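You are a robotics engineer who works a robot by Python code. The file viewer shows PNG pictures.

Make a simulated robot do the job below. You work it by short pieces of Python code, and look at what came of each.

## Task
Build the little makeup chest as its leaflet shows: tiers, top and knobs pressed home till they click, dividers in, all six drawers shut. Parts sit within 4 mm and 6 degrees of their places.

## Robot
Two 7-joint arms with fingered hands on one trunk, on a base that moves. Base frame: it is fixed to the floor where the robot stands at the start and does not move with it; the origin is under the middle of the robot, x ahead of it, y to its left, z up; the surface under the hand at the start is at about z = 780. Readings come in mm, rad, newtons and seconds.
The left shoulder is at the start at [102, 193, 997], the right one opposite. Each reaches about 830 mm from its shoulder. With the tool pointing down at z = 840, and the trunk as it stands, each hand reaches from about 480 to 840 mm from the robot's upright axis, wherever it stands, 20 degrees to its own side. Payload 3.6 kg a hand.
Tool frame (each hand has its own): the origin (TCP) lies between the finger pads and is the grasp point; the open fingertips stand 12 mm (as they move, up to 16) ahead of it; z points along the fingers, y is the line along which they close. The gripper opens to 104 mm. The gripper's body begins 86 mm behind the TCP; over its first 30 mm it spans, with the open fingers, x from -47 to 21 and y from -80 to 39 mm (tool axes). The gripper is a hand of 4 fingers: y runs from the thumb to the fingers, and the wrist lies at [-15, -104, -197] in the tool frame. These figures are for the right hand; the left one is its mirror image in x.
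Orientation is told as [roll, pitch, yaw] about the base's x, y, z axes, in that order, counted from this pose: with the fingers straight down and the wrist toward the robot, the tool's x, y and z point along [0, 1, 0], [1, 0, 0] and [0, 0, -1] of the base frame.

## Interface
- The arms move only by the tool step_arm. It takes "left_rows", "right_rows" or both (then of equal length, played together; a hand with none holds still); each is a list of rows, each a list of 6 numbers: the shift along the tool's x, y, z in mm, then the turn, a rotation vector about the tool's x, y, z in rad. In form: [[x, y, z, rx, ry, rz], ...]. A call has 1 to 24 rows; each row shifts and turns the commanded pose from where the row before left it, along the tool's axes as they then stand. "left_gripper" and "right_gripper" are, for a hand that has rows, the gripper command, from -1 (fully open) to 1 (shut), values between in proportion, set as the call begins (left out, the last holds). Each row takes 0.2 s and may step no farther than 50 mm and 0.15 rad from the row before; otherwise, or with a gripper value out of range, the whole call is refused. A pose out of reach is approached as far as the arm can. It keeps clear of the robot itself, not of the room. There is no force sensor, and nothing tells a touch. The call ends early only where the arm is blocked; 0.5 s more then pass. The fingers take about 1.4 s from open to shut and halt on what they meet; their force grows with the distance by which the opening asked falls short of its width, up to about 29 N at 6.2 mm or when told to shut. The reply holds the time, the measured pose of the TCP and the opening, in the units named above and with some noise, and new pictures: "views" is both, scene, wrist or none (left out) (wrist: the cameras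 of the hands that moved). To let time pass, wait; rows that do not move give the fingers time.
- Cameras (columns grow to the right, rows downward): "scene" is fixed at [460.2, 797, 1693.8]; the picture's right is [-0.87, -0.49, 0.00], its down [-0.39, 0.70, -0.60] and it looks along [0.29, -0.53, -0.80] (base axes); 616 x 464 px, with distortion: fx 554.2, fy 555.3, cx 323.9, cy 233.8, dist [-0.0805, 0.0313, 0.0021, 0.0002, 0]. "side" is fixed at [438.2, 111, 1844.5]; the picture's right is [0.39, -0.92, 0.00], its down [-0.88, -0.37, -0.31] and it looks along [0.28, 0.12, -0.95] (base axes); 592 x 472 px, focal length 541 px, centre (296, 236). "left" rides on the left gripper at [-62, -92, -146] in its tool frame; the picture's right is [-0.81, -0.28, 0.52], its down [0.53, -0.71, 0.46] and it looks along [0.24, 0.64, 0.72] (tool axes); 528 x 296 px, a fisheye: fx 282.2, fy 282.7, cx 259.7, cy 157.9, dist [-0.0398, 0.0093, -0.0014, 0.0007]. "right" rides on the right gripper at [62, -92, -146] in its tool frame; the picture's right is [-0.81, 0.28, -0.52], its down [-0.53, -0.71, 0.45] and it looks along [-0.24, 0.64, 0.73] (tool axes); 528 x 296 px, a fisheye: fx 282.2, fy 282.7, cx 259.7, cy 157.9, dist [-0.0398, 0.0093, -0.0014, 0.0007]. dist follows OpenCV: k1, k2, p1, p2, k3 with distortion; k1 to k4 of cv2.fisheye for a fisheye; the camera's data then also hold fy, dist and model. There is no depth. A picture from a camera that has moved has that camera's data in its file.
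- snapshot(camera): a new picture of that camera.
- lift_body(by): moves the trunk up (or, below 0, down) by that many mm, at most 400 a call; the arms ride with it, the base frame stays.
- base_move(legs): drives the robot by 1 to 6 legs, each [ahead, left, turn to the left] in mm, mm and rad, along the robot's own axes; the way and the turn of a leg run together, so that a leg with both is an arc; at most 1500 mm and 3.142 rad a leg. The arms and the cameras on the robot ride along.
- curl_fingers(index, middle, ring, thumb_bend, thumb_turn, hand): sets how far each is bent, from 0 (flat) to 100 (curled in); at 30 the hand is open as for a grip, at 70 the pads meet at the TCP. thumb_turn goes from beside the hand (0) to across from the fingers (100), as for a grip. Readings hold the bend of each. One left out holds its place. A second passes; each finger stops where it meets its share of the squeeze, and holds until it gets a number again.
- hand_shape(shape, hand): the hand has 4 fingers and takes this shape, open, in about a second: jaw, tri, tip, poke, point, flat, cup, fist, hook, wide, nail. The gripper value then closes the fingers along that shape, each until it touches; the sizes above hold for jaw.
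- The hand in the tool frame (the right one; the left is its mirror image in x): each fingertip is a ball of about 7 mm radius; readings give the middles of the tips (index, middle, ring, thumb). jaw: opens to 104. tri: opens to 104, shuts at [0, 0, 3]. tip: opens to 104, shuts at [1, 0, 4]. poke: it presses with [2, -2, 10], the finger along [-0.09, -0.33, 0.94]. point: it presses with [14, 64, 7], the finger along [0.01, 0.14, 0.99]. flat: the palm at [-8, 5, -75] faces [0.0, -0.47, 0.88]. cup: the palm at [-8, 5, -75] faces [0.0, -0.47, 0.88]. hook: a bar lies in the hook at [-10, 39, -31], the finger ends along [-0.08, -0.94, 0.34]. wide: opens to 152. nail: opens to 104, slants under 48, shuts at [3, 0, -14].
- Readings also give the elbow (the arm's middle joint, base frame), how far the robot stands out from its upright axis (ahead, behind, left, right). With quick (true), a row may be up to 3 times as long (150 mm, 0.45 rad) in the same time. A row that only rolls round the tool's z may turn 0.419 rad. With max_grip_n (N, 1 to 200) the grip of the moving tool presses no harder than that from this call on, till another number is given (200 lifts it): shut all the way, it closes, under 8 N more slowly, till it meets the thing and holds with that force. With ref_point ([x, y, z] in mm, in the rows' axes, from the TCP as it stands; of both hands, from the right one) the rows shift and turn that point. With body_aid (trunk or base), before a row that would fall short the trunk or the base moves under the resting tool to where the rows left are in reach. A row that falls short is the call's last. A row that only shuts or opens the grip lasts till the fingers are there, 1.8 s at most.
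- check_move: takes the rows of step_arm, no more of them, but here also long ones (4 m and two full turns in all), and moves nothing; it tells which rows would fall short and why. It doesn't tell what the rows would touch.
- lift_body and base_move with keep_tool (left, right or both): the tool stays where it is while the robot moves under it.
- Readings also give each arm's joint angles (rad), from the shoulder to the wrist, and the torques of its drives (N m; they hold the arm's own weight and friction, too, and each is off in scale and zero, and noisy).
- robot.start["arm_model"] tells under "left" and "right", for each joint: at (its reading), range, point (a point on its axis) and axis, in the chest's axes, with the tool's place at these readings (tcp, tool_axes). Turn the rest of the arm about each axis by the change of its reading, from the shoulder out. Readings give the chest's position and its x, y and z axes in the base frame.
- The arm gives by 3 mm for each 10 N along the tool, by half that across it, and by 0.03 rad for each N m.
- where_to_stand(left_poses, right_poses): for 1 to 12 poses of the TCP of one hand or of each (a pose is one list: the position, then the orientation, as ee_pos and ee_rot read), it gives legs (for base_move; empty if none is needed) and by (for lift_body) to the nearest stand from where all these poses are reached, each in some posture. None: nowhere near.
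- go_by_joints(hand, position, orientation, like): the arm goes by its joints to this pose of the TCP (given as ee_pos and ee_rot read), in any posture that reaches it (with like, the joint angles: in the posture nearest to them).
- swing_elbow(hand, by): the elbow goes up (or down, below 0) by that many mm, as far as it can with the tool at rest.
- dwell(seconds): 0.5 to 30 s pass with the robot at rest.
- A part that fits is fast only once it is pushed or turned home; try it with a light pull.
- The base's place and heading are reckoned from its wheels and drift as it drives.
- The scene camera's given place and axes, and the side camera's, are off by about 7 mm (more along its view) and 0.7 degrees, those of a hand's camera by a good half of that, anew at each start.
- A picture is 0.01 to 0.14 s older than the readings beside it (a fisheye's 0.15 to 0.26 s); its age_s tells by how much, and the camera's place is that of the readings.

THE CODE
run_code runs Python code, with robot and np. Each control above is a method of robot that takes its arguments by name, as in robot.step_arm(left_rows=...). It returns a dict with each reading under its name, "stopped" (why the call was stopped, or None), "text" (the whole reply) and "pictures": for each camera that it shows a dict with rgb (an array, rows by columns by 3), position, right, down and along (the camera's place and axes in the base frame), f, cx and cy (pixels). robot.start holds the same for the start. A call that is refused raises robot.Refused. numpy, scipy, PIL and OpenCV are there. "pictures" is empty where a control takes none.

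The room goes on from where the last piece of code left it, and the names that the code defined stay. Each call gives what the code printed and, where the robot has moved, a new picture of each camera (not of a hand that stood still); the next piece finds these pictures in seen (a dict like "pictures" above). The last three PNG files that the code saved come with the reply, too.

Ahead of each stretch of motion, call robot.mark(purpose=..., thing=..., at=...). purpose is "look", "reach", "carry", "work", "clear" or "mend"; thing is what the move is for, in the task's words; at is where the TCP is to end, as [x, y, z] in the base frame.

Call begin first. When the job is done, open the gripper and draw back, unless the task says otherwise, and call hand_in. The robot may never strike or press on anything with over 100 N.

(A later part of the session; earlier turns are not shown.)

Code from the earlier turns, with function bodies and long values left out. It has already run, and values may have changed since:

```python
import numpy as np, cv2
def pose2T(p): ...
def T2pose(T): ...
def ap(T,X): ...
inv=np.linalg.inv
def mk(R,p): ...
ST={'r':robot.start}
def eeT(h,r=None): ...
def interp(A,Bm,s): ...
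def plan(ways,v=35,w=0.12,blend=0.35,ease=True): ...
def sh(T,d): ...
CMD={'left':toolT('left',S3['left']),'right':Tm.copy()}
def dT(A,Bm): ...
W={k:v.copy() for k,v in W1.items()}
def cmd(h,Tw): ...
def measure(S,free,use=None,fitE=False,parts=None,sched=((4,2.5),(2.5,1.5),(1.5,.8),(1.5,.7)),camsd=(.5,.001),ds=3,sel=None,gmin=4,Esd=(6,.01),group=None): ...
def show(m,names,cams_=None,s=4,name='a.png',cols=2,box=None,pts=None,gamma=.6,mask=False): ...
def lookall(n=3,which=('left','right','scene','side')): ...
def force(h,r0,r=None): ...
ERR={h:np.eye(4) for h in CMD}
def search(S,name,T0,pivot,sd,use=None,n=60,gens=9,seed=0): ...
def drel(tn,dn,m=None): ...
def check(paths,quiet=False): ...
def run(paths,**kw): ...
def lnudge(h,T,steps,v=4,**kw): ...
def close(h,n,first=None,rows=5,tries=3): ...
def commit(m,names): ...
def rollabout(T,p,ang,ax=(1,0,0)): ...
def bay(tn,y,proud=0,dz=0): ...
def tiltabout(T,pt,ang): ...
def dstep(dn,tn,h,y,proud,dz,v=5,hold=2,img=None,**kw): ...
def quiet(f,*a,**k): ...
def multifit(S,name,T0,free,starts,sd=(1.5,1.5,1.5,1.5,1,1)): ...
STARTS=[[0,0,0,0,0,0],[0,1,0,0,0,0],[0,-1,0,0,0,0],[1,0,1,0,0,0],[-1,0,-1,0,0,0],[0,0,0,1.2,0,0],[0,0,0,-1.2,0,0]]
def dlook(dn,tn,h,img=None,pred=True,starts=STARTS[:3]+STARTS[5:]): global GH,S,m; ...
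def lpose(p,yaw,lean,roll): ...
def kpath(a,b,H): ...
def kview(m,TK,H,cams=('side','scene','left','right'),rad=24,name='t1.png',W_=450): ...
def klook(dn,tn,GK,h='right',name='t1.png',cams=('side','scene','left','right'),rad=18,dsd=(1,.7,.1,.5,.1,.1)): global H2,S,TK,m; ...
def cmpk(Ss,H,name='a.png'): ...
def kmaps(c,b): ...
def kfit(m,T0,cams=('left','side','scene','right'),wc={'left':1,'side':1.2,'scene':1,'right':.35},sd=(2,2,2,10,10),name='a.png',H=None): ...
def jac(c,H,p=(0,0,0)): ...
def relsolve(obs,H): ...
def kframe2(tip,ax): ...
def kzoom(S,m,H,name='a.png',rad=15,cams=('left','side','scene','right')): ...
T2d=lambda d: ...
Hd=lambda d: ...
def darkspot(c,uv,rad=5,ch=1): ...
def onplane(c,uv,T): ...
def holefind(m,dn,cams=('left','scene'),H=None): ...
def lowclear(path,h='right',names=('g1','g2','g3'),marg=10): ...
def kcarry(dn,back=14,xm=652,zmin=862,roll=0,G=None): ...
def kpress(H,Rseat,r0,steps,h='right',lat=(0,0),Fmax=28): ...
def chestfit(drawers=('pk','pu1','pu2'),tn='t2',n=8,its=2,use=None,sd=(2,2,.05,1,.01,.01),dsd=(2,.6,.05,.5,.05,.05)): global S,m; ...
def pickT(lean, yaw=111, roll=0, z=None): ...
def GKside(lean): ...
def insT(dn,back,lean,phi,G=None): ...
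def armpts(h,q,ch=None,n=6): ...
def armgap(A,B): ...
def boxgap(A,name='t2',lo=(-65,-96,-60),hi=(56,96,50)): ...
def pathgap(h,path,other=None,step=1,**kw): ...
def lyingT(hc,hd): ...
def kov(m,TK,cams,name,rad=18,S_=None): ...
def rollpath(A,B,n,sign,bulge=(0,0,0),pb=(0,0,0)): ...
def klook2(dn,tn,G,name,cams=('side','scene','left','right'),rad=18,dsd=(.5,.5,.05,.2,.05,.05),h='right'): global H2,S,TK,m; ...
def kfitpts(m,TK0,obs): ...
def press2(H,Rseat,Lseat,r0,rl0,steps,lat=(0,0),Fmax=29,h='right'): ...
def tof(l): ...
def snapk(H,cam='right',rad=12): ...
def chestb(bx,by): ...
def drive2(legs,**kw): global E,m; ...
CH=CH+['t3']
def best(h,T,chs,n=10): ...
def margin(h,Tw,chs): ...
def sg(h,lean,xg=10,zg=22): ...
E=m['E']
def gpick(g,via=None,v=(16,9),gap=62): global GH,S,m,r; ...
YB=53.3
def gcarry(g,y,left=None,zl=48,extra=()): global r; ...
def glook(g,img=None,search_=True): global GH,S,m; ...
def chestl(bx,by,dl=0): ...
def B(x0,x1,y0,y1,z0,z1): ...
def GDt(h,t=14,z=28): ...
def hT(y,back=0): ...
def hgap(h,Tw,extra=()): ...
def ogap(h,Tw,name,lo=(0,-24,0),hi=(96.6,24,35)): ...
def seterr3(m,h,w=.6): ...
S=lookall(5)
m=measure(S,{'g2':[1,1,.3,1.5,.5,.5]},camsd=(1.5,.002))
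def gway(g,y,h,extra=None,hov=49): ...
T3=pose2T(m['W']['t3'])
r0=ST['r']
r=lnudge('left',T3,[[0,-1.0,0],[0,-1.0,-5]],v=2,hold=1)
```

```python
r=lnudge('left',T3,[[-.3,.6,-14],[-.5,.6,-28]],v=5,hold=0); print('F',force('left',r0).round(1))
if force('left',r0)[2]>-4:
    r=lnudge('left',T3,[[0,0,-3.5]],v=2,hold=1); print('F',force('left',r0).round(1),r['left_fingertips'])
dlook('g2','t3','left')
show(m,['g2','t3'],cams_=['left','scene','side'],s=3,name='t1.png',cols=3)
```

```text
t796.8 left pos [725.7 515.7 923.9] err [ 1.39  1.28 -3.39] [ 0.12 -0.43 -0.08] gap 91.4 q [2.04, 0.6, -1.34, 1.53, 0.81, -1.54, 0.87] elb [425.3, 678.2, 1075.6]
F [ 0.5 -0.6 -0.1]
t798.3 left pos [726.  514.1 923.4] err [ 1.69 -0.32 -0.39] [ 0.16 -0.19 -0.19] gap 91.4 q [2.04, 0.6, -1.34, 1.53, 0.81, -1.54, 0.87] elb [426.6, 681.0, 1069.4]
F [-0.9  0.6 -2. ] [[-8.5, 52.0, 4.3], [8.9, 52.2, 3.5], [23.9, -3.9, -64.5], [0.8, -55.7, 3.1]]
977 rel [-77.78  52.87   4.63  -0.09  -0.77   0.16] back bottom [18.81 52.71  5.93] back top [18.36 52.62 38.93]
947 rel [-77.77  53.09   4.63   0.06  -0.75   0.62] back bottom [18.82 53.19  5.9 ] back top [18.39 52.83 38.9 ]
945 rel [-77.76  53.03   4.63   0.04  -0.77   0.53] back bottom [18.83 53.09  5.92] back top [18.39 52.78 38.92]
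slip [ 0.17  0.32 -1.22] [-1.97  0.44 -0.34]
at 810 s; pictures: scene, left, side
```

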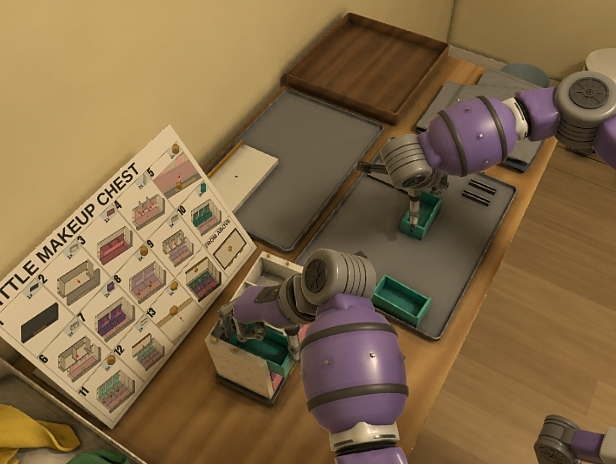

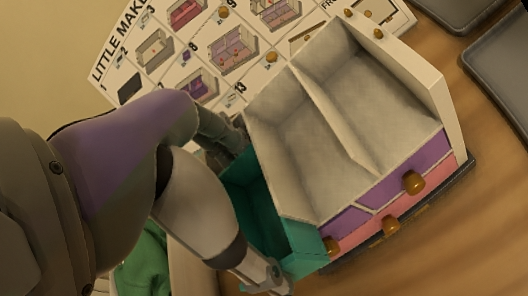

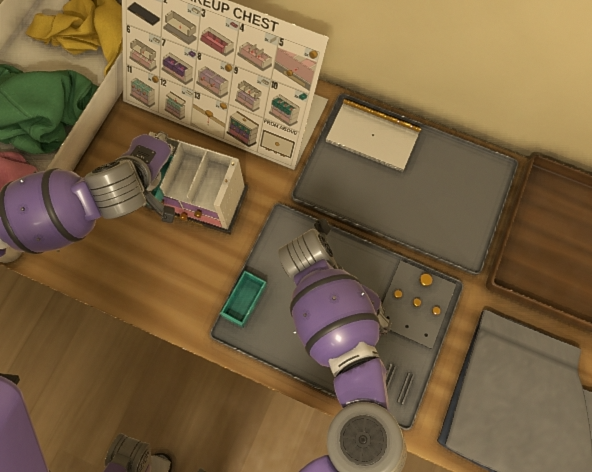

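```python
def gshut(g,h,xt=-56.0,up=3):
    global r,r0,S,m
    T3=pose2T(m['W']['t3']); Tt=m['tools'][h]; Er=inv(E@CMD[h])@Tt
    r=run({h:[CMD[h]]*1},grip={h:-1},max_grip_n=200,show=False); th=np.array(r[h+'_fingertips'][3]); print('open',r[h+'_finger_gap'],r[h+'_fingertips'],r[h+'_bend'])
    T1=sh(tiltabout(Tt,th,-15),[0,0,up]); x0=ap(inv(T3)@T1,th); print('thumb',x0)
    T2=sh(T1,T3[:3,:3]@np.array([xt-3-x0[0],0,0])); T2b=sh(T1,T3[:3,:3]@np.array([xt-x0[0],0,0]))
    print('gaps',[hgap(h,T) for T in(T1,T2b)])
    robot.mark(purpose='work',thing='push green drawer shut',at=T2b[:3,3].round().tolist())
    r0=r
    r=run(plan({h:[inv(E)@T@inv(Er) for T in(T1,T2,T2b)]},v=[10,7,2.5],w=.09,blend=.25),hold=2); print('F',force(h,r0).round(1),r[h+'_fingertips'][3])
    S=lookall(6); W[g]=T2pose(T3@mk(np.eye(3),[-50.5,(inv(T3)@pose2T(W[g]))[1,3],4.1]))
    out=multifit(S,g,pose2T(W[g]),{'t3':[.3,.3,.3,.2,.01,.01]},[np.array([d,0,0,0,0,0.]) for d in(0,-2,-4)],sd=(2,.5,.2,.3,.1,.1)); m=out[0][1]
    for sc,mm in out: print(round(sc),end=' '); drel('t3',g,mm)
    print('thumb now',ap(inv(pose2T(m['W']['t3']))@m['tools'][h],r[h+'_fingertips'][3]))
gshut('g2','left')
show(m,['g2','t3'],cams_=['left','scene','side'],s=3,name='t2.png',cols=3)
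```

```text
open 97.2 [[-8.5, 58.8, 4.2], [8.9, 57.9, 3.9], [24.7, -6.6, -56.6], [0.4, -59.0, 1.2]] [30.0, 30.0, 96.0, 35.0, 98.0]
thumb [-87.89  50.55  36.65]
gaps [(12, 0), (-3, 16)]
t816.8 left pos [754.2 513.1 938.9] err [ 0.77  0.03 -2.22] [ 0.13 -0.29 -0.09] gap 95.5 q [2.01, 0.65, -1.37, 1.63, 0.58, -1.38, 0.95] elb [417.7, 693.5, 1067.6]
F [ 1.2  0.2 -0.3] [0.4, -59.0, 1.2]
953 rel [-50.74  53.15   4.09   0.08   0.01   0.  ] back bottom [45.86 53.27  4.07] back top [45.87 53.27 37.07]
826 rel [-48.83  53.13   4.1    0.09   0.01   0.  ] back bottom [47.77 53.27  4.09] back top [47.77 53.27 37.09]
738 rel [-54.49  53.11   4.08   0.07   0.01   0.  ] back bottom [42.11 53.23  4.06] back top [42.12 53.23 37.06]
thumb now [-56.66  50.6   37.49]
at 829 s; pictures: scene, left, side
```

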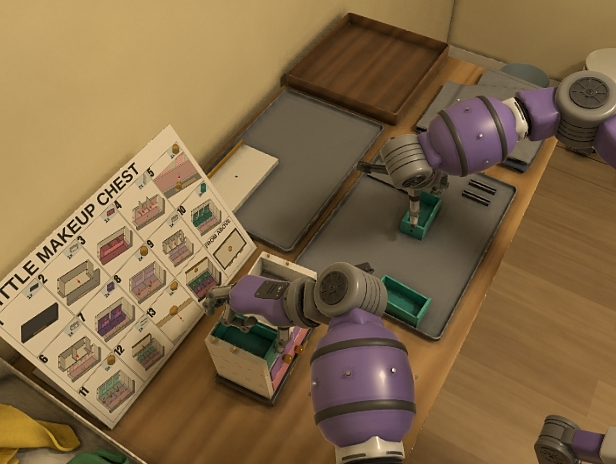

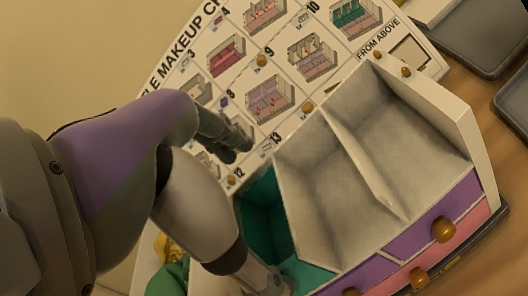

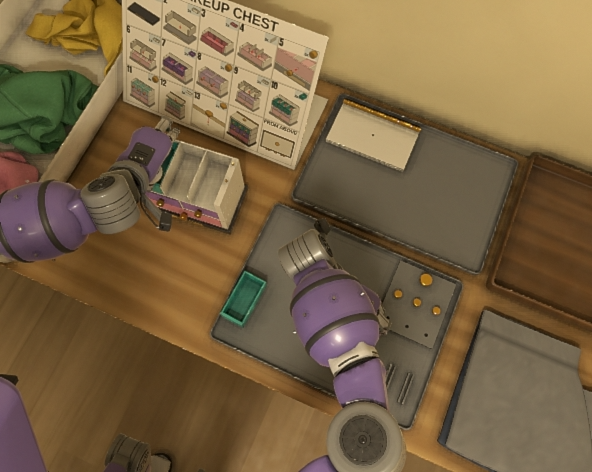

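```python
commit(m,['g2']); CH=CH+['g2'] if 'g2' not in CH else CH; print(CH)
ERR['left']=mk(np.eye(3),[-1.5,1.0,2.3])
GL2=GDt('left',9,29.5)
TL=E@CMD['left']@ERR['left']; T1h=sh(pose2T(W['g1'])@GL2,[0,0,30])
l0=sh(TL,[-10,-1,16])
l1=interp(TL,T1h,.35); l1[:3,3]=[670,450,975]
l2=interp(TL,T1h,.85); l2[:3,3]=[600,320,900]
pl=plan({'left':[cmd('left',T) for T in (l0,l1,l2,T1h)]},v=[10,36,38,22],w=.12,blend=.45)['left']
print([ (hgap('left',E@T@ERR['left'])[0],ogap('left',E@T@ERR['left'],'g1')) for T in pl])
pathgap('left',pl+[cmd('left',pose2T(W['g1'])@GL2)],step=2,name='t3',lo=(-68,-96,-100)); check({'left':pl})
```

```text
['base', 't1', 'pk', 'dv1', 'dv2', 't2', 'pu1', 'pu2', 't3', 'g2']
[(0, 222), (7, 228), (26, 228), (35, 215), (37, 201), (30, 179), (16, 151), (17, 122), (33, 95), (53, 73), (70, 54), (82, 39), (93, 22), (98, 15)]
0 [751.0, 510.0, 945.0] chest (-9, 20) arm (156, 21, 11) table 144 q [2.0, 0.7, -1.4, 1.7, 0.6, -1.4, 1.0]
2 [730.0, 498.0, 961.0] chest (7, 20) arm (149, 21, 11) table 160 q [2.0, 0.7, -1.3, 1.7, 0.6, -1.5, 1.0]
4 [680.0, 457.0, 971.0] chest (19, 20) arm (134, 21, 11) table 170 q [2.1, 0.6, -1.3, 1.9, 0.7, -1.6, 1.0]
6 [645.0, 406.0, 952.0] chest (25, 19) arm (111, 21, 11) table 151 q [2.0, 0.5, -1.3, 1.9, 0.8, -1.7, 1.1]
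8 [615.0, 351.0, 919.0] chest (29, 19) arm (85, 21, 10) table 118 q [2.0, 0.4, -1.4, 1.9, 0.7, -1.8, 1.2]
10 [598.0, 310.0, 887.0] chest (57, 16) arm (73, 21, 10) table 86 q [1.9, 0.3, -1.4, 1.9, 0.7, -1.8, 1.3]
12 [595.0, 285.0, 854.0] chest (76, 16) arm (70, 21, 9) table 53 q [1.9, 0.2, -1.4, 1.8, 0.7, -1.7, 1.3]
14 [594.0, 279.0, 817.0] chest (80, 16) arm (84, 11, 10) table 16 q [1.8, 0.2, -1.5, 1.8, 0.6, -1.7, 1.3]
14 rows: every row is in reach
at 831 s; pictures: scene, side
```

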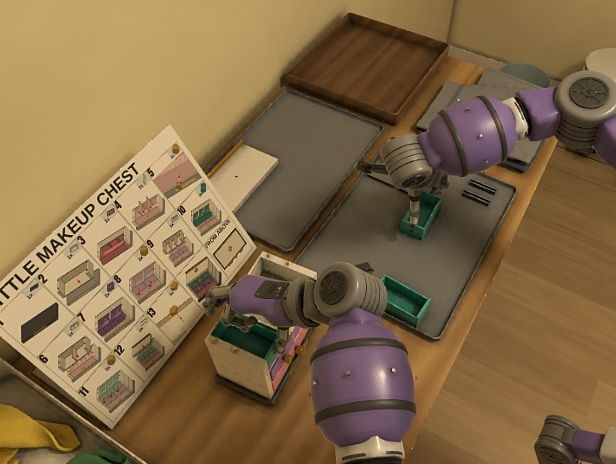

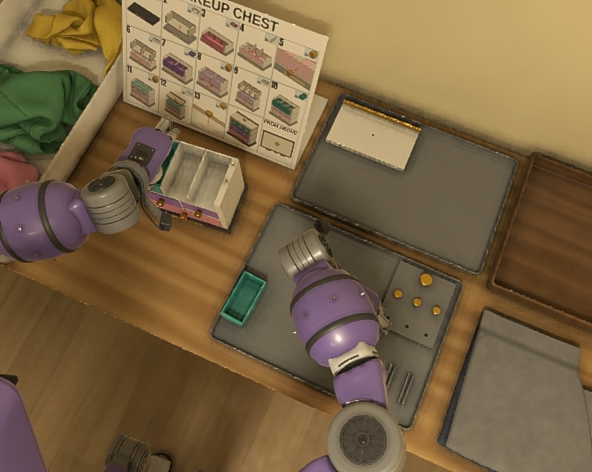

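```python
robot.mark(purpose='reach',thing='second green drawer',at=(pose2T(W['g1'])@GL2)[:3,3].round().tolist())
r=run({'left':pl},hold=2)
def gsee(g,h,img=None):
    global S,m
    S=lookall(5); m=measure(S,{g:[1,1,.1,1,.1,.1]},camsd=(1.5,.002)); commit(m,[g])
    Tr=inv(pose2T(W[g]))@m['tools'][h]; print(np.round(Tr[:3],2),'ee',ap(inv(pose2T(W[g])),(E@eeT(h))[:3,3]),'tips',ap(Tr,ST['r'][h+'_fingertips']).round(1).tolist(),ST['r'][h+'_bend'])
    if img: show(m,[g],cams_=[h,'scene','side'],s=3,name=img,cols=3)
gsee('g1','left','t1.png')
```

```text
t835.6 left pos [597.5 282.9 844.9] err [ 2.85  1.62 -2.18] [-0.04 -0.39 -0.02] gap 100.4 q [1.88, 0.2, -1.47, 1.78, 0.66, -1.71, 1.33] elb [454.5, 562.3, 1020.3]
n 5803 med 0.193
g1 [546.62 282.61 785.08  -5.    -0.05   0.01] d [-0.14  0.25  0.02 -0.08 -0.03  0.01] sd [0.23 0.26 0.1  0.17 0.09 0.1 ]
cams {'left': [0.52, -1.56, 1.61, -0.0, -0.08, -0.05], 'right': [-0.38, -0.56, 1.83, -0.02, 0.01, 0.02], 'scene': [0.2, 0.08, -0.06, 0.01, 0.0, -0.02], 'side': [0.06, -0.0, 0.08, -0.0, 0.0, 0.01]} E [ 0. -0.  0.]
[[-0.    1.    0.01 50.54]
 [ 0.99  0.    0.16  0.07]
 [ 0.16  0.01 -0.99 58.85]] ee [50.21  2.81 59.78] tips [[109.4, -7.5, 53.7], [108.4, 9.6, 56.7], [43.1, 15.7, 117.5], [-9.2, 0.5, 56.6]] [30.0, 30.0, 95.0, 32.0, 97.0]
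at 846 s; pictures: scene, left, side, t1.png
```

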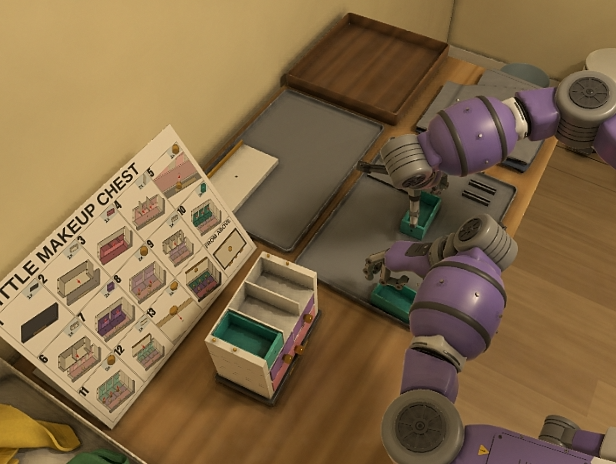

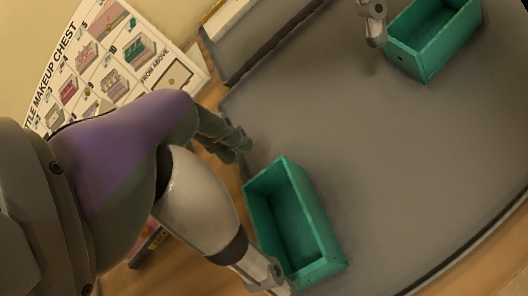

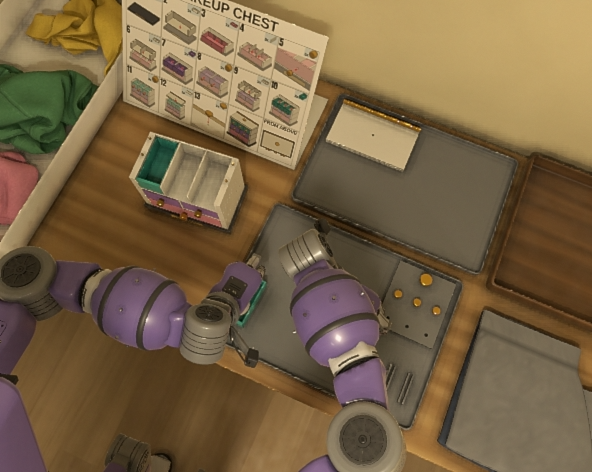

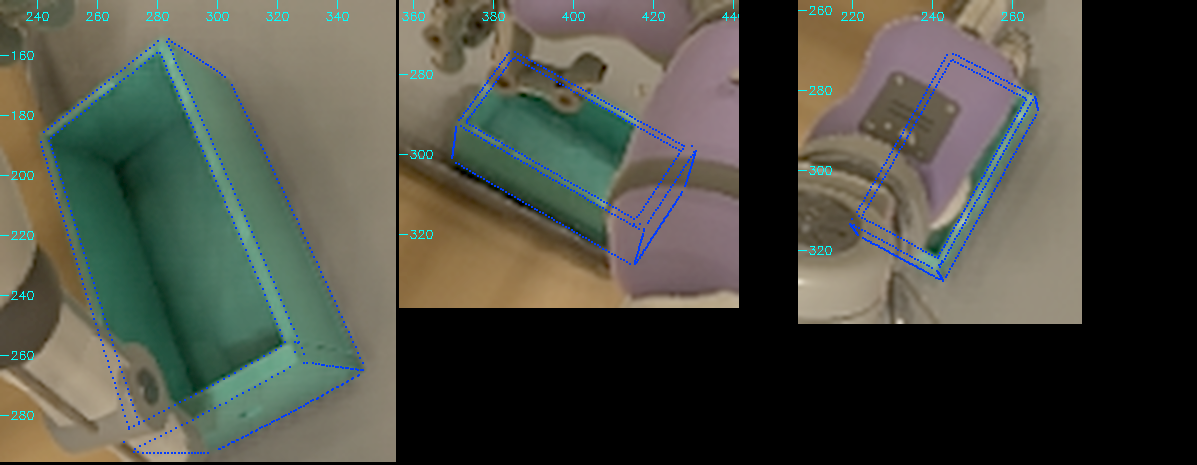

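```python
old=ERR['left'].copy(); seterr3(m,'left',.7); ERR['left']=interp(old,ERR['left'],.8); print(ERR['left'][:3,3])
Tg=pose2T(W['g1'])@GL2
r=run(plan({'left':[cmd('left',sh(Tg,[0,0,18])),cmd('left',Tg)]},v=[7,7],w=.1),hold=2)
Tp=pose2T(W['g1']); gsee('g1','left')
e=(inv(pose2T(W['g1']))@m['tools']['left'])[:3,3]-GL2[:3,3]
if np.abs(e).max()<3 and np.abs(dT(Tp,pose2T(W['g1']))[:3]).max()<1.5:
    r=close('left',14,rows=4)
    S=lookall(5); m=measure(S,{'g1':[1,1,.3,1.5,.5,.5]},camsd=(1.5,.002)); commit(m,['g1']); GH=inv(m['tools']['left'])@pose2T(W['g1']); print(np.round(inv(GH)[:3],2))
    p=gway('g1',0,'left'); check(p); pathgap('left',p['left'],step=4,name='t3',lo=(-68,-96,-100))
```

```text
[-0.71  2.55  2.69]
t849.5 left pos [595.4 282.6 815.1] err [ 2.52  1.85 -2.29] [-0.21 -0.29  0.04] gap 100.4 q [1.83, 0.21, -1.5, 1.76, 0.61, -1.67, 1.35] elb [448.6, 562.4, 1004.3]
n 5748 med 0.195
g1 [546.48 282.53 785.07  -4.98  -0.03   0.02] d [-0.13 -0.08 -0.01  0.01  0.01  0.01] sd [0.24 0.27 0.1  0.18 0.09 0.09]
cams {'left': [1.94, -1.42, 0.21, 0.03, 0.06, 0.06], 'right': [-0.37, -0.55, 1.82, -0.02, 0.01, 0.02], 'scene': [0.19, 0.07, -0.09, 0.01, 0.01, -0.02], 'side': [0.07, -0.01, 0.07, -0.0, 0.0, 0.01]} E [ 0. -0. -0.]
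[[-0.    1.   -0.   47.79]
 [ 0.99  0.    0.15  0.29]
 [ 0.15 -0.   -0.99 28.65]] ee [48.24  2.42 30.01] tips [[106.6, -7.3, 23.2], [105.7, 9.8, 26.1], [40.7, 16.3, 87.3], [-12.0, 0.8, 26.8]] [30.0, 30.0, 95.0, 32.0, 97.0]
gap 94.0 [[-9.4, 54.2, 3.7], [8.9, 54.3, 3.9], [25.8, -5.2, -63.4], [0.1, -55.9, 2.9]]
n 5737 med 0.196
g1 [546.5  283.07 785.07  -5.43  -0.08   0.01] d [ 0.02  0.54  0.   -0.44 -0.05 -0.01] sd [0.28 0.29 0.26 0.19 0.25 0.26]
cams {'left': [1.34, -1.71, 0.38, 0.04, -0.06, -0.07], 'right': [-0.38, -0.46, 1.87, -0.01, 0.01, 0.01], 'scene': [0.19, 0.07, -0.09, 0.01, 0.01, -0.02], 'side': [0.07, -0.01, 0.08, -0.0, 0.0, 0.0]} E [ 0. -0.  0.]
[[-0.01  1.   -0.01 47.77]
 [ 0.99  0.01  0.15  0.16]
 [ 0.15 -0.   -0.99 29.17]]
[(92, 86), (93, 86), (90, 80), (78, 69), (66, 61), (55, 55), (46, 53), (41, 49), (37, 42), (31, 32), (27, 20), (29, 8), (34, 10), (36, 12), (34, 11), (33, 9), (30, 7), (28, 4), (26, 3)]
19 rows: every row is in reach
0 [592.0, 279.0, 820.0] chest (81, 16) arm (83, 11, 10) table 19 q [1.8, 0.2, -1.5, 1.8, 0.6, -1.7, 1.3]
4 [595.0, 316.0, 870.0] chest (54, 16) arm (77, 21, 10) table 69 q [1.9, 0.3, -1.4, 1.9, 0.7, -1.8, 1.3]
8 [606.0, 377.0, 936.0] chest (38, 19) arm (100, 21, 10) table 135 q [2.0, 0.4, -1.3, 1.9, 0.9, -1.8, 1.2]
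12 [653.0, 436.0, 978.0] chest (40, 20) arm (126, 21, 11) table 177 q [2.1, 0.5, -1.2, 1.8, 0.9, -1.8, 1.1]
16 [719.0, 461.0, 974.0] chest (20, 20) arm (126, 21, 11) table 173 q [2.1, 0.5, -1.2, 1.5, 0.9, -1.6, 0.9]
18 [728.0, 461.0, 971.0] chest (17, 20) arm (125, 21, 11) table 170 q [2.1, 0.5, -1.2, 1.5, 0.9, -1.6, 0.9]
at 874 s; pictures: scene, left, side
```

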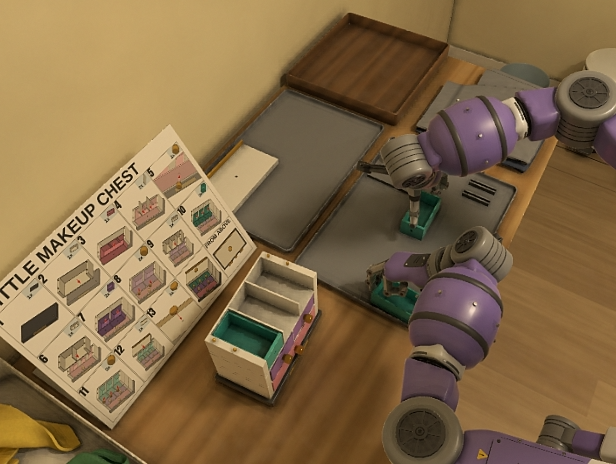

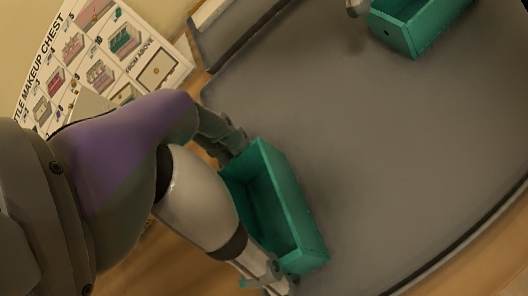

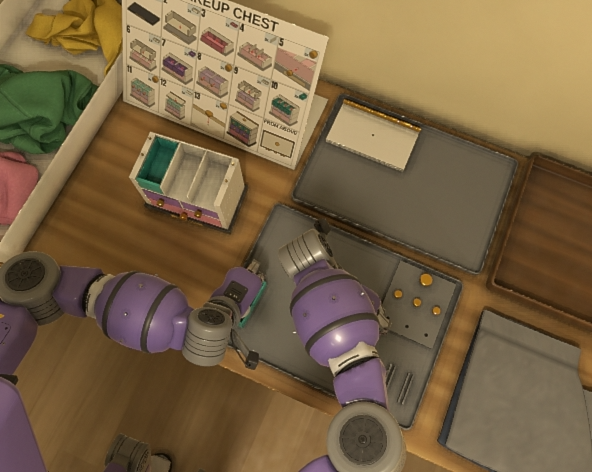

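```python
robot.mark(purpose='carry',thing='second green drawer',at=(bay('t3',0,27,.7)@inv(GH))[:3,3].round().tolist())
r=run(p,hold=2); print(r['left_fingertips'])
dlook('g1','t3','left')
show(m,['g1','t3'],cams_=['left','scene','side'],s=3,name='t2.png',cols=3)
```

```text
t879.9 left pos [727.9 464.6 968. ] err [ 0.45  0.69 -2.66] [-0.   -0.41 -0.01] gap 93.8 q [2.07, 0.49, -1.24, 1.47, 0.85, -1.6, 0.89] elb [440.7, 647.2, 1087.0]
[[-8.8, 53.0, 4.5], [9.8, 52.3, 5.4], [24.6, -5.4, -65.8], [0.1, -55.9, 2.9]]
2071 rel [-78.85  -0.28  52.53   0.06   0.09   0.03] back bottom [17.75 -0.18 52.37] back top [17.8  -0.2  85.37]
2070 rel [-78.94  -0.09  52.82   0.02   0.06   0.07] back bottom [17.66 -0.05 52.71] back top [17.7  -0.09 85.71]
2069 rel [-78.92  -0.17  52.81   0.06   0.04  -0.05] back bottom [17.68 -0.08 52.74] back top [17.7  -0.05 85.74]
slip [-1.43 -0.61  1.46] [-0.13  0.32 -0.16]
at 892 s; pictures: scene, left, side
```

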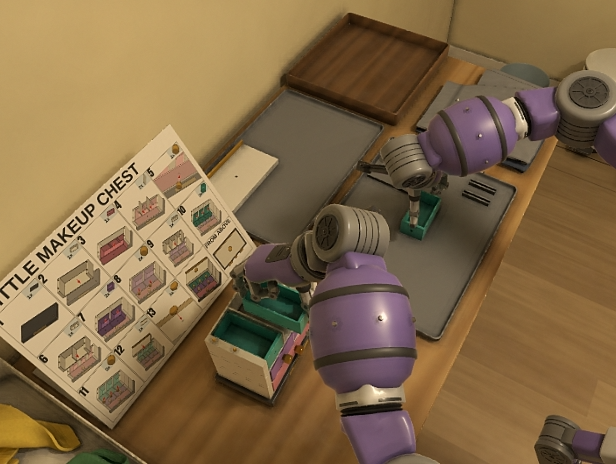

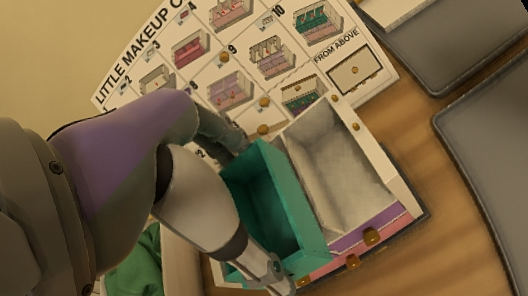

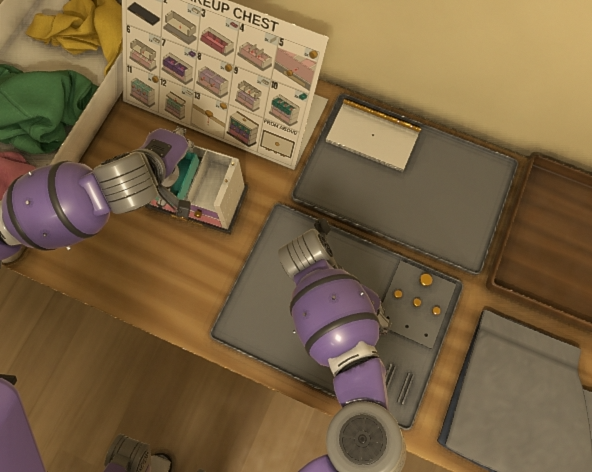

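```python
T3=pose2T(m['W']['t3']); r0=ST['r']
r=lnudge('left',T3,[[.5,-.1,-7],[.5,-.1,-14.5]],v=[4,2.5],hold=1); print('F',force('left',r0).round(1),r['left_fingertips'])
dlook('g1','t3','left')
```

```text
t895.4 left pos [729.3 464.7 958.6] err [1.35 0.84 2.44] [-0.1  -0.59  0.22] gap 93.0 q [2.05, 0.49, -1.25, 1.47, 0.83, -1.59, 0.9] elb [441.2, 649.8, 1080.5]
F [ 0.8 -2.3 -6.1] [[-7.8, 52.9, 3.5], [9.8, 52.3, 5.4], [24.6, -5.4, -65.8], [2.0, -55.8, 2.0]]
2058 rel [-77.87  -3.62  42.74   0.53  -0.07  -5.25] back bottom [18.73 -2.72 42.85] back top [18.66  0.3  75.71]
2006 rel [-77.81  -3.7   42.45   0.57   0.19  -4.99] back bottom [18.78 -2.73 42.13] back top [18.86  0.14 75.01]
1791 rel [-77.7   -3.19  42.98   0.43   0.    -1.56] back bottom [18.9  -2.46 42.98] back top [18.89 -1.56 75.97]
slip [-0.17 -2.44  0.59] [-5.15  0.09  0.46]
at 907 s; pictures: scene, left, side
```

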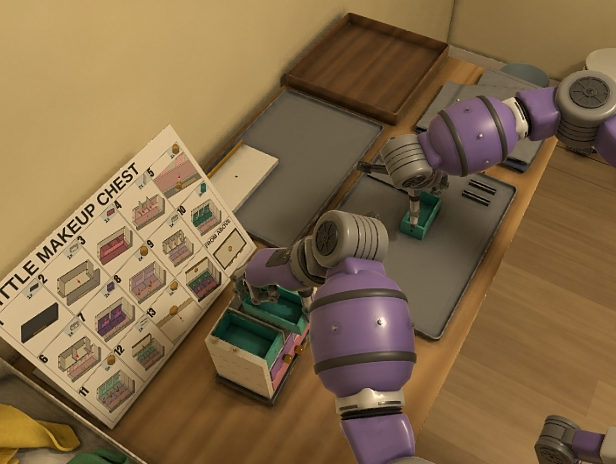

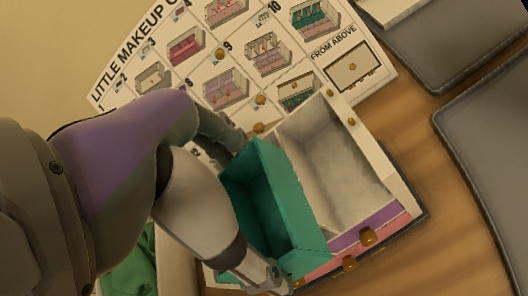

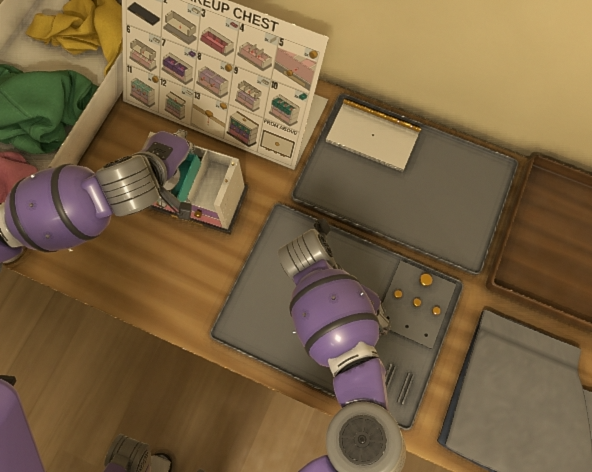

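```python
robot.mark(purpose='mend',thing='second green drawer caught on the partition',at=(bay('t3',0,27,.7)@inv(GH))[:3,3].round().tolist())
r=lnudge('left',T3,[[0,1.0,8.5]],v=3,hold=2); print('F',force('left',r0).round(1),r['left_fingertips'])
dlook('g1','t3','left',starts=STARTS[:3]+STARTS[5:]+[np.array([0,1.5,0,3,0,0.])])
show(m,['g1','t3'],cams_=['left','scene','side'],s=4,name='t1.png',cols=3)
```

```text
t909.4 left pos [728.9 465.9 963.4] err [ 1.02  1.05 -1.26] [ 0.11 -0.35  0.11] gap 95.0 q [2.06, 0.49, -1.24, 1.47, 0.84, -1.6, 0.89] elb [442.1, 649.5, 1086.2]
F [-0.5 -0.   0.6] [[-7.8, 52.9, 3.5], [10.0, 52.0, 4.5], [24.6, -5.4, -65.8], [-1.7, -57.3, 1.4]]
2031 rel [-77.38  -3.45  44.92   0.81  -0.22  -3.33] back bottom [19.21 -2.09 45.29] back top [19.05 -0.17 78.24]
1895 rel [-78.15  -2.46  47.23  -0.16   0.96  -4.02] back bottom [18.43 -2.72 45.62] back top [18.99 -0.41 78.53]
1892 rel [-78.07  -4.08  47.34   0.71   0.16  -6.14] back bottom [18.52 -2.88 47.08] back top [18.57  0.65 79.89]
slip [ 0.81  0.49 -2.74] [ 1.67 -0.45  0.31]
at 921 s; pictures: scene, left, side
```

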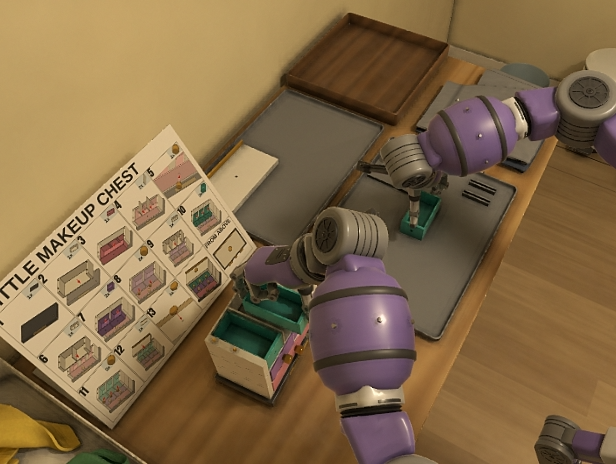

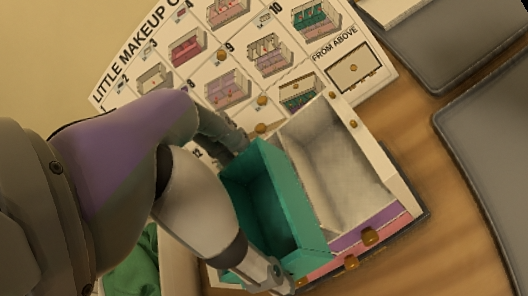

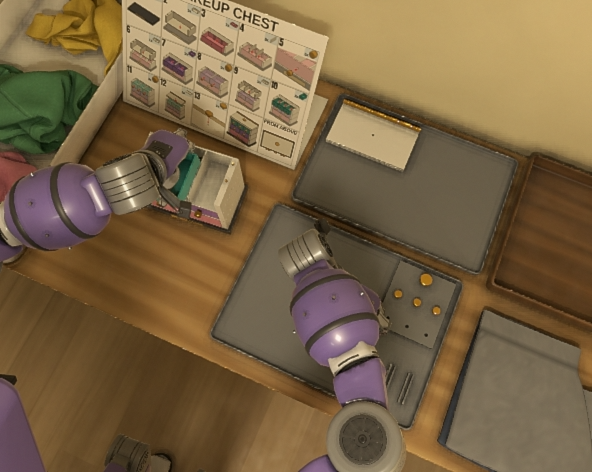

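View /workdir/runs/start0/t1.png

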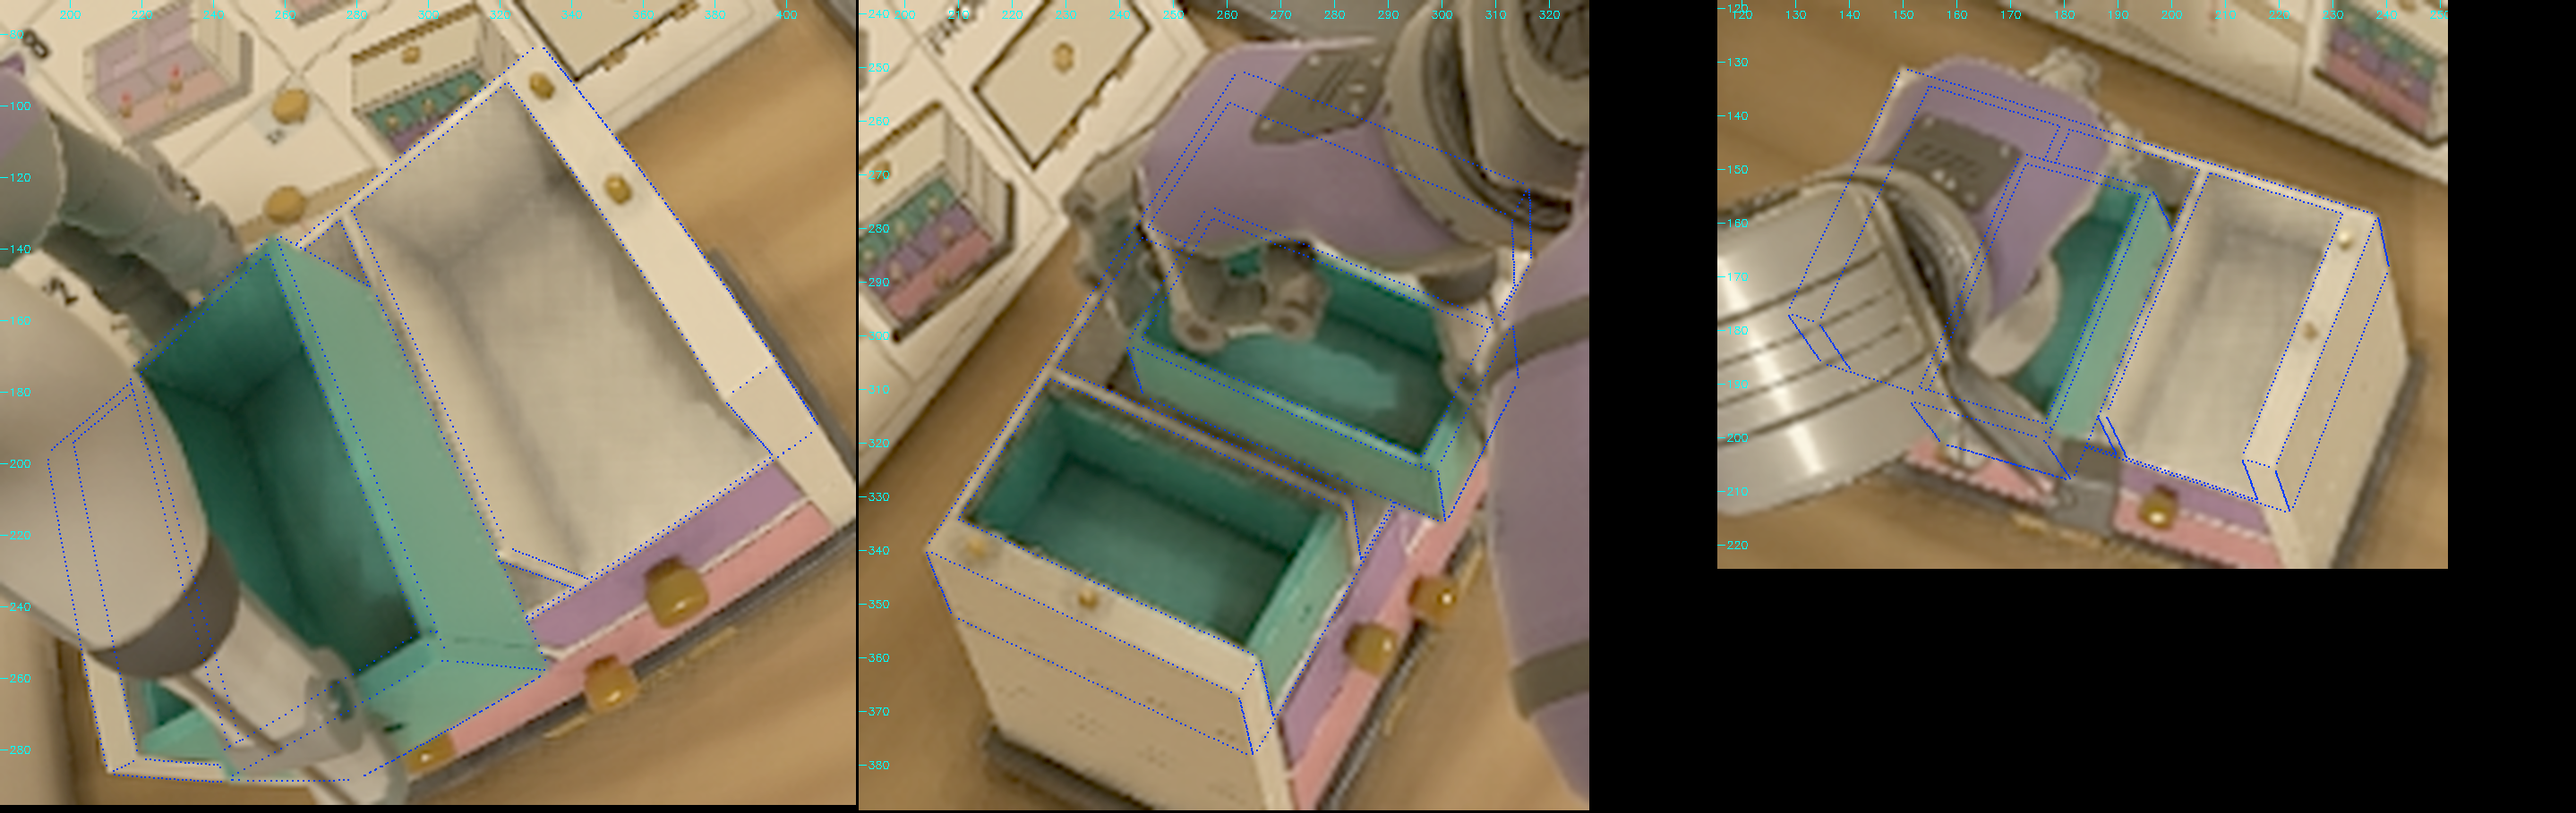

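```python
T0=pose2T(W['g1']); res=[]
for k in range(3):
    T=search(S,'g1',T0,ap(T0,[48,0,25]),(1,1,1,2,1.5,1),n=50,gens=7)
    out=multifit(S,'g1',T,{'t3':[.3,.3,.3,.2,.01,.01]},[np.zeros(6)],sd=(1,1,1,1,1,1)); res+=out
    print(round(out[0][0]),end=' '); drel('t3','g1',out[0][1])
res.sort(key=lambda o:-o[0]); m=res[0][1]; W['g1']=m['W']['g1']
show(m,['g1','t3'],cams_=['left','scene'],s=5,name='t2.png',cols=3)
```

```text
search [-0.23  0.12 -0.16 -1.71 -0.07 -0.7 ] 851.0
2041 rel [-77.23  -3.36  44.5    0.78  -0.54  -3.25] back bottom [19.36 -2.05 45.42] back top [19.02 -0.19 78.37]
search [-0.23  0.12 -0.16 -1.71 -0.07 -0.7 ] 851.0
2041 rel [-77.23  -3.36  44.5    0.78  -0.54  -3.25] back bottom [19.36 -2.05 45.42] back top [19.02 -0.19 78.37]
search [-0.23  0.12 -0.16 -1.71 -0.07 -0.7 ] 851.0
2041 rel [-77.23  -3.36  44.5    0.78  -0.54  -3.25] back bottom [19.36 -2.05 45.42] back top [19.02 -0.19 78.37]
at 921 s; pictures: none, as the robot has not moved
```

View /workdir/runs/start0/t2.png

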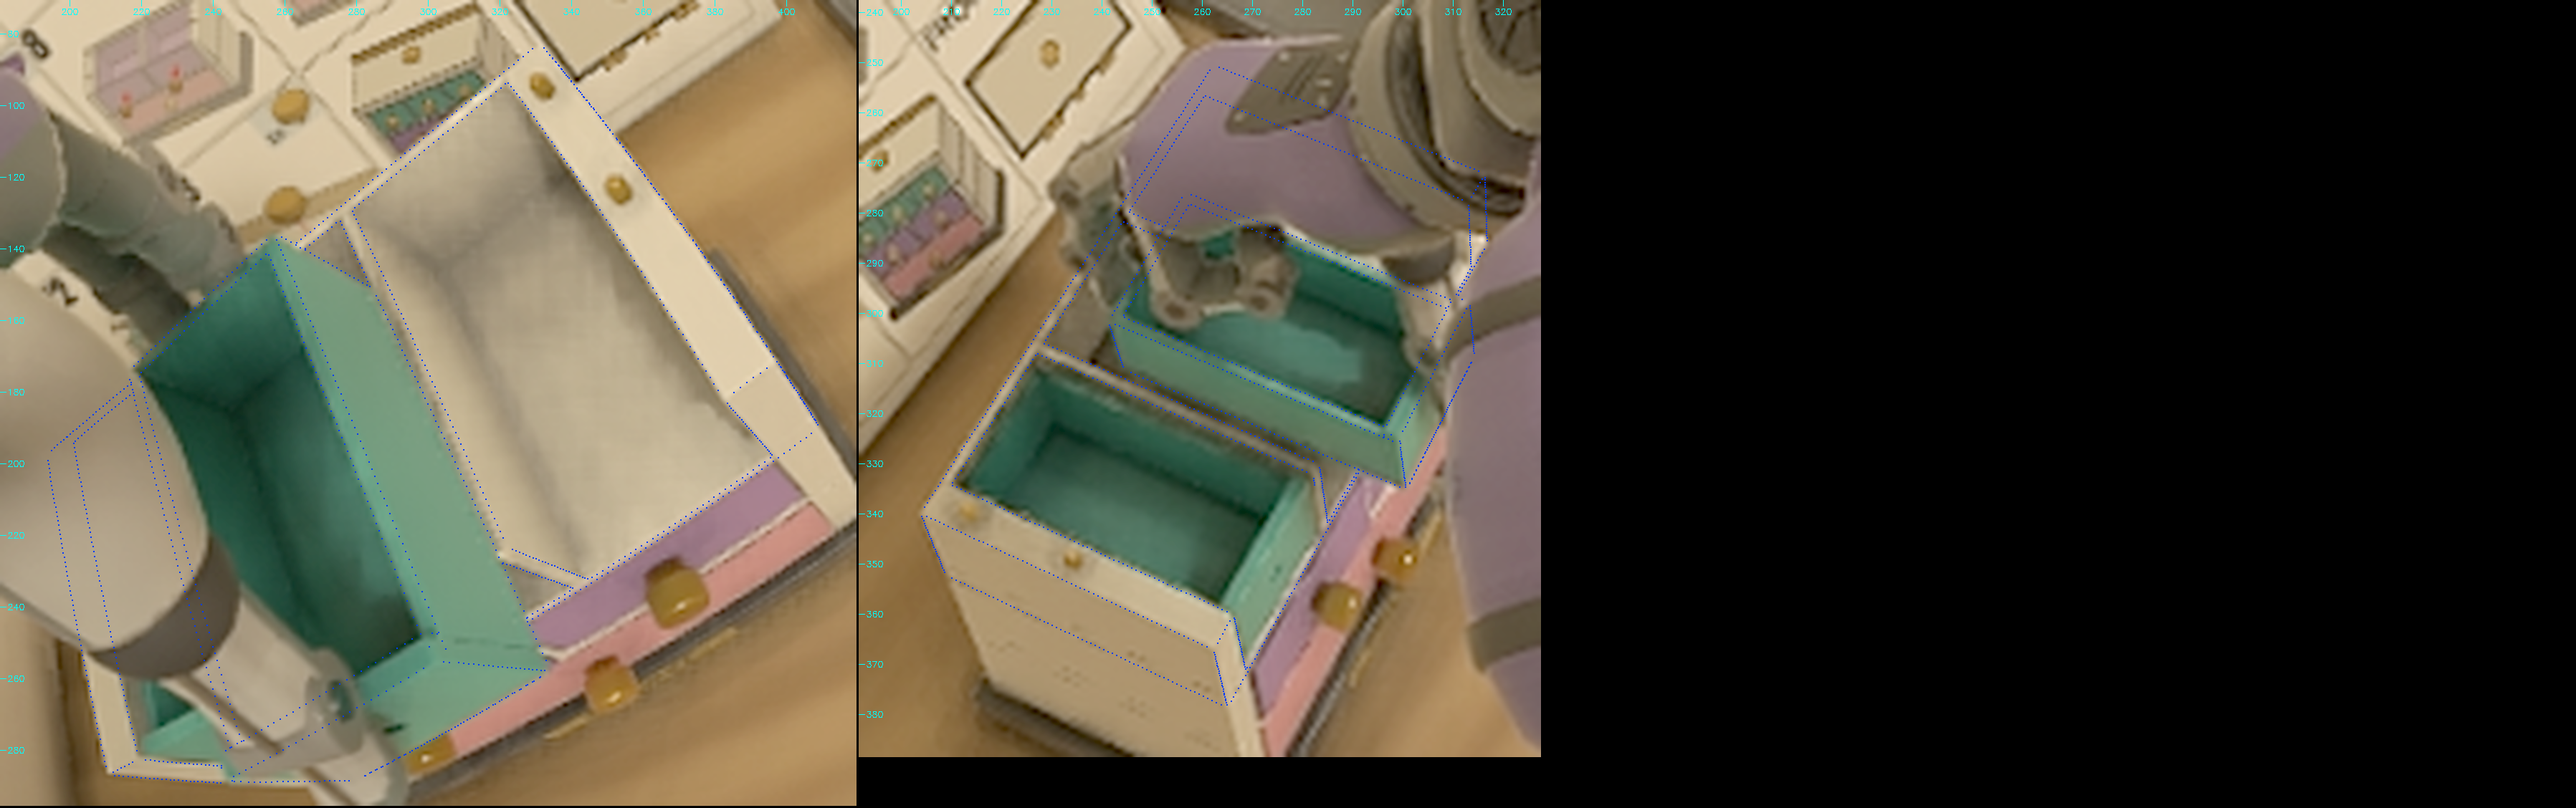

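```python
GH=inv(m['tools']['left'])@pose2T(W['g1'])
dstep('g1','t3','left',0.3,27,43.3,v=2.5,starts=STARTS[:3]+STARTS[5:]+[np.array([0,0,1.5,0,0,0.]),np.array([0,0,-1.5,0,0,0.])]); print(ST['r']['left_fingertips'],ST['r']['left_finger_gap'])
show(m,['g1','t3'],cams_=['left','scene'],s=4,name='t1.png',cols=2)
```

```text
t924.4 left pos [728.1 465.  964.6] err [-0.29 -1.02 -1.96] [ 0.12 -0.27 -0.14] gap 92.8 q [2.08, 0.46, -1.26, 1.44, 0.83, -1.62, 0.84] elb [442.8, 638.0, 1086.0]
2094 rel [-77.69   1.29  48.59  -0.46   0.56   0.47] back bottom [18.91  0.51 47.65] back top [19.23  0.24 80.64]
2088 rel [-77.67   1.35  48.58  -0.47   0.54   0.58] back bottom [18.92  0.55 47.66] back top [19.23  0.22 80.66]
2088 rel [-77.69   1.3   48.58  -0.44   0.55   0.55] back bottom [18.9   0.56 47.65] back top [19.22  0.24 80.64]
slip [-0.68  0.12  1.55] [ 0.45  0.37 -0.26]
[[-9.1, 52.3, 3.9], [8.7, 51.5, 5.3], [24.6, -5.4, -65.8], [0.3, -55.5, 2.4]] 92.8
at 936 s; pictures: scene, left, side, t1.png
```

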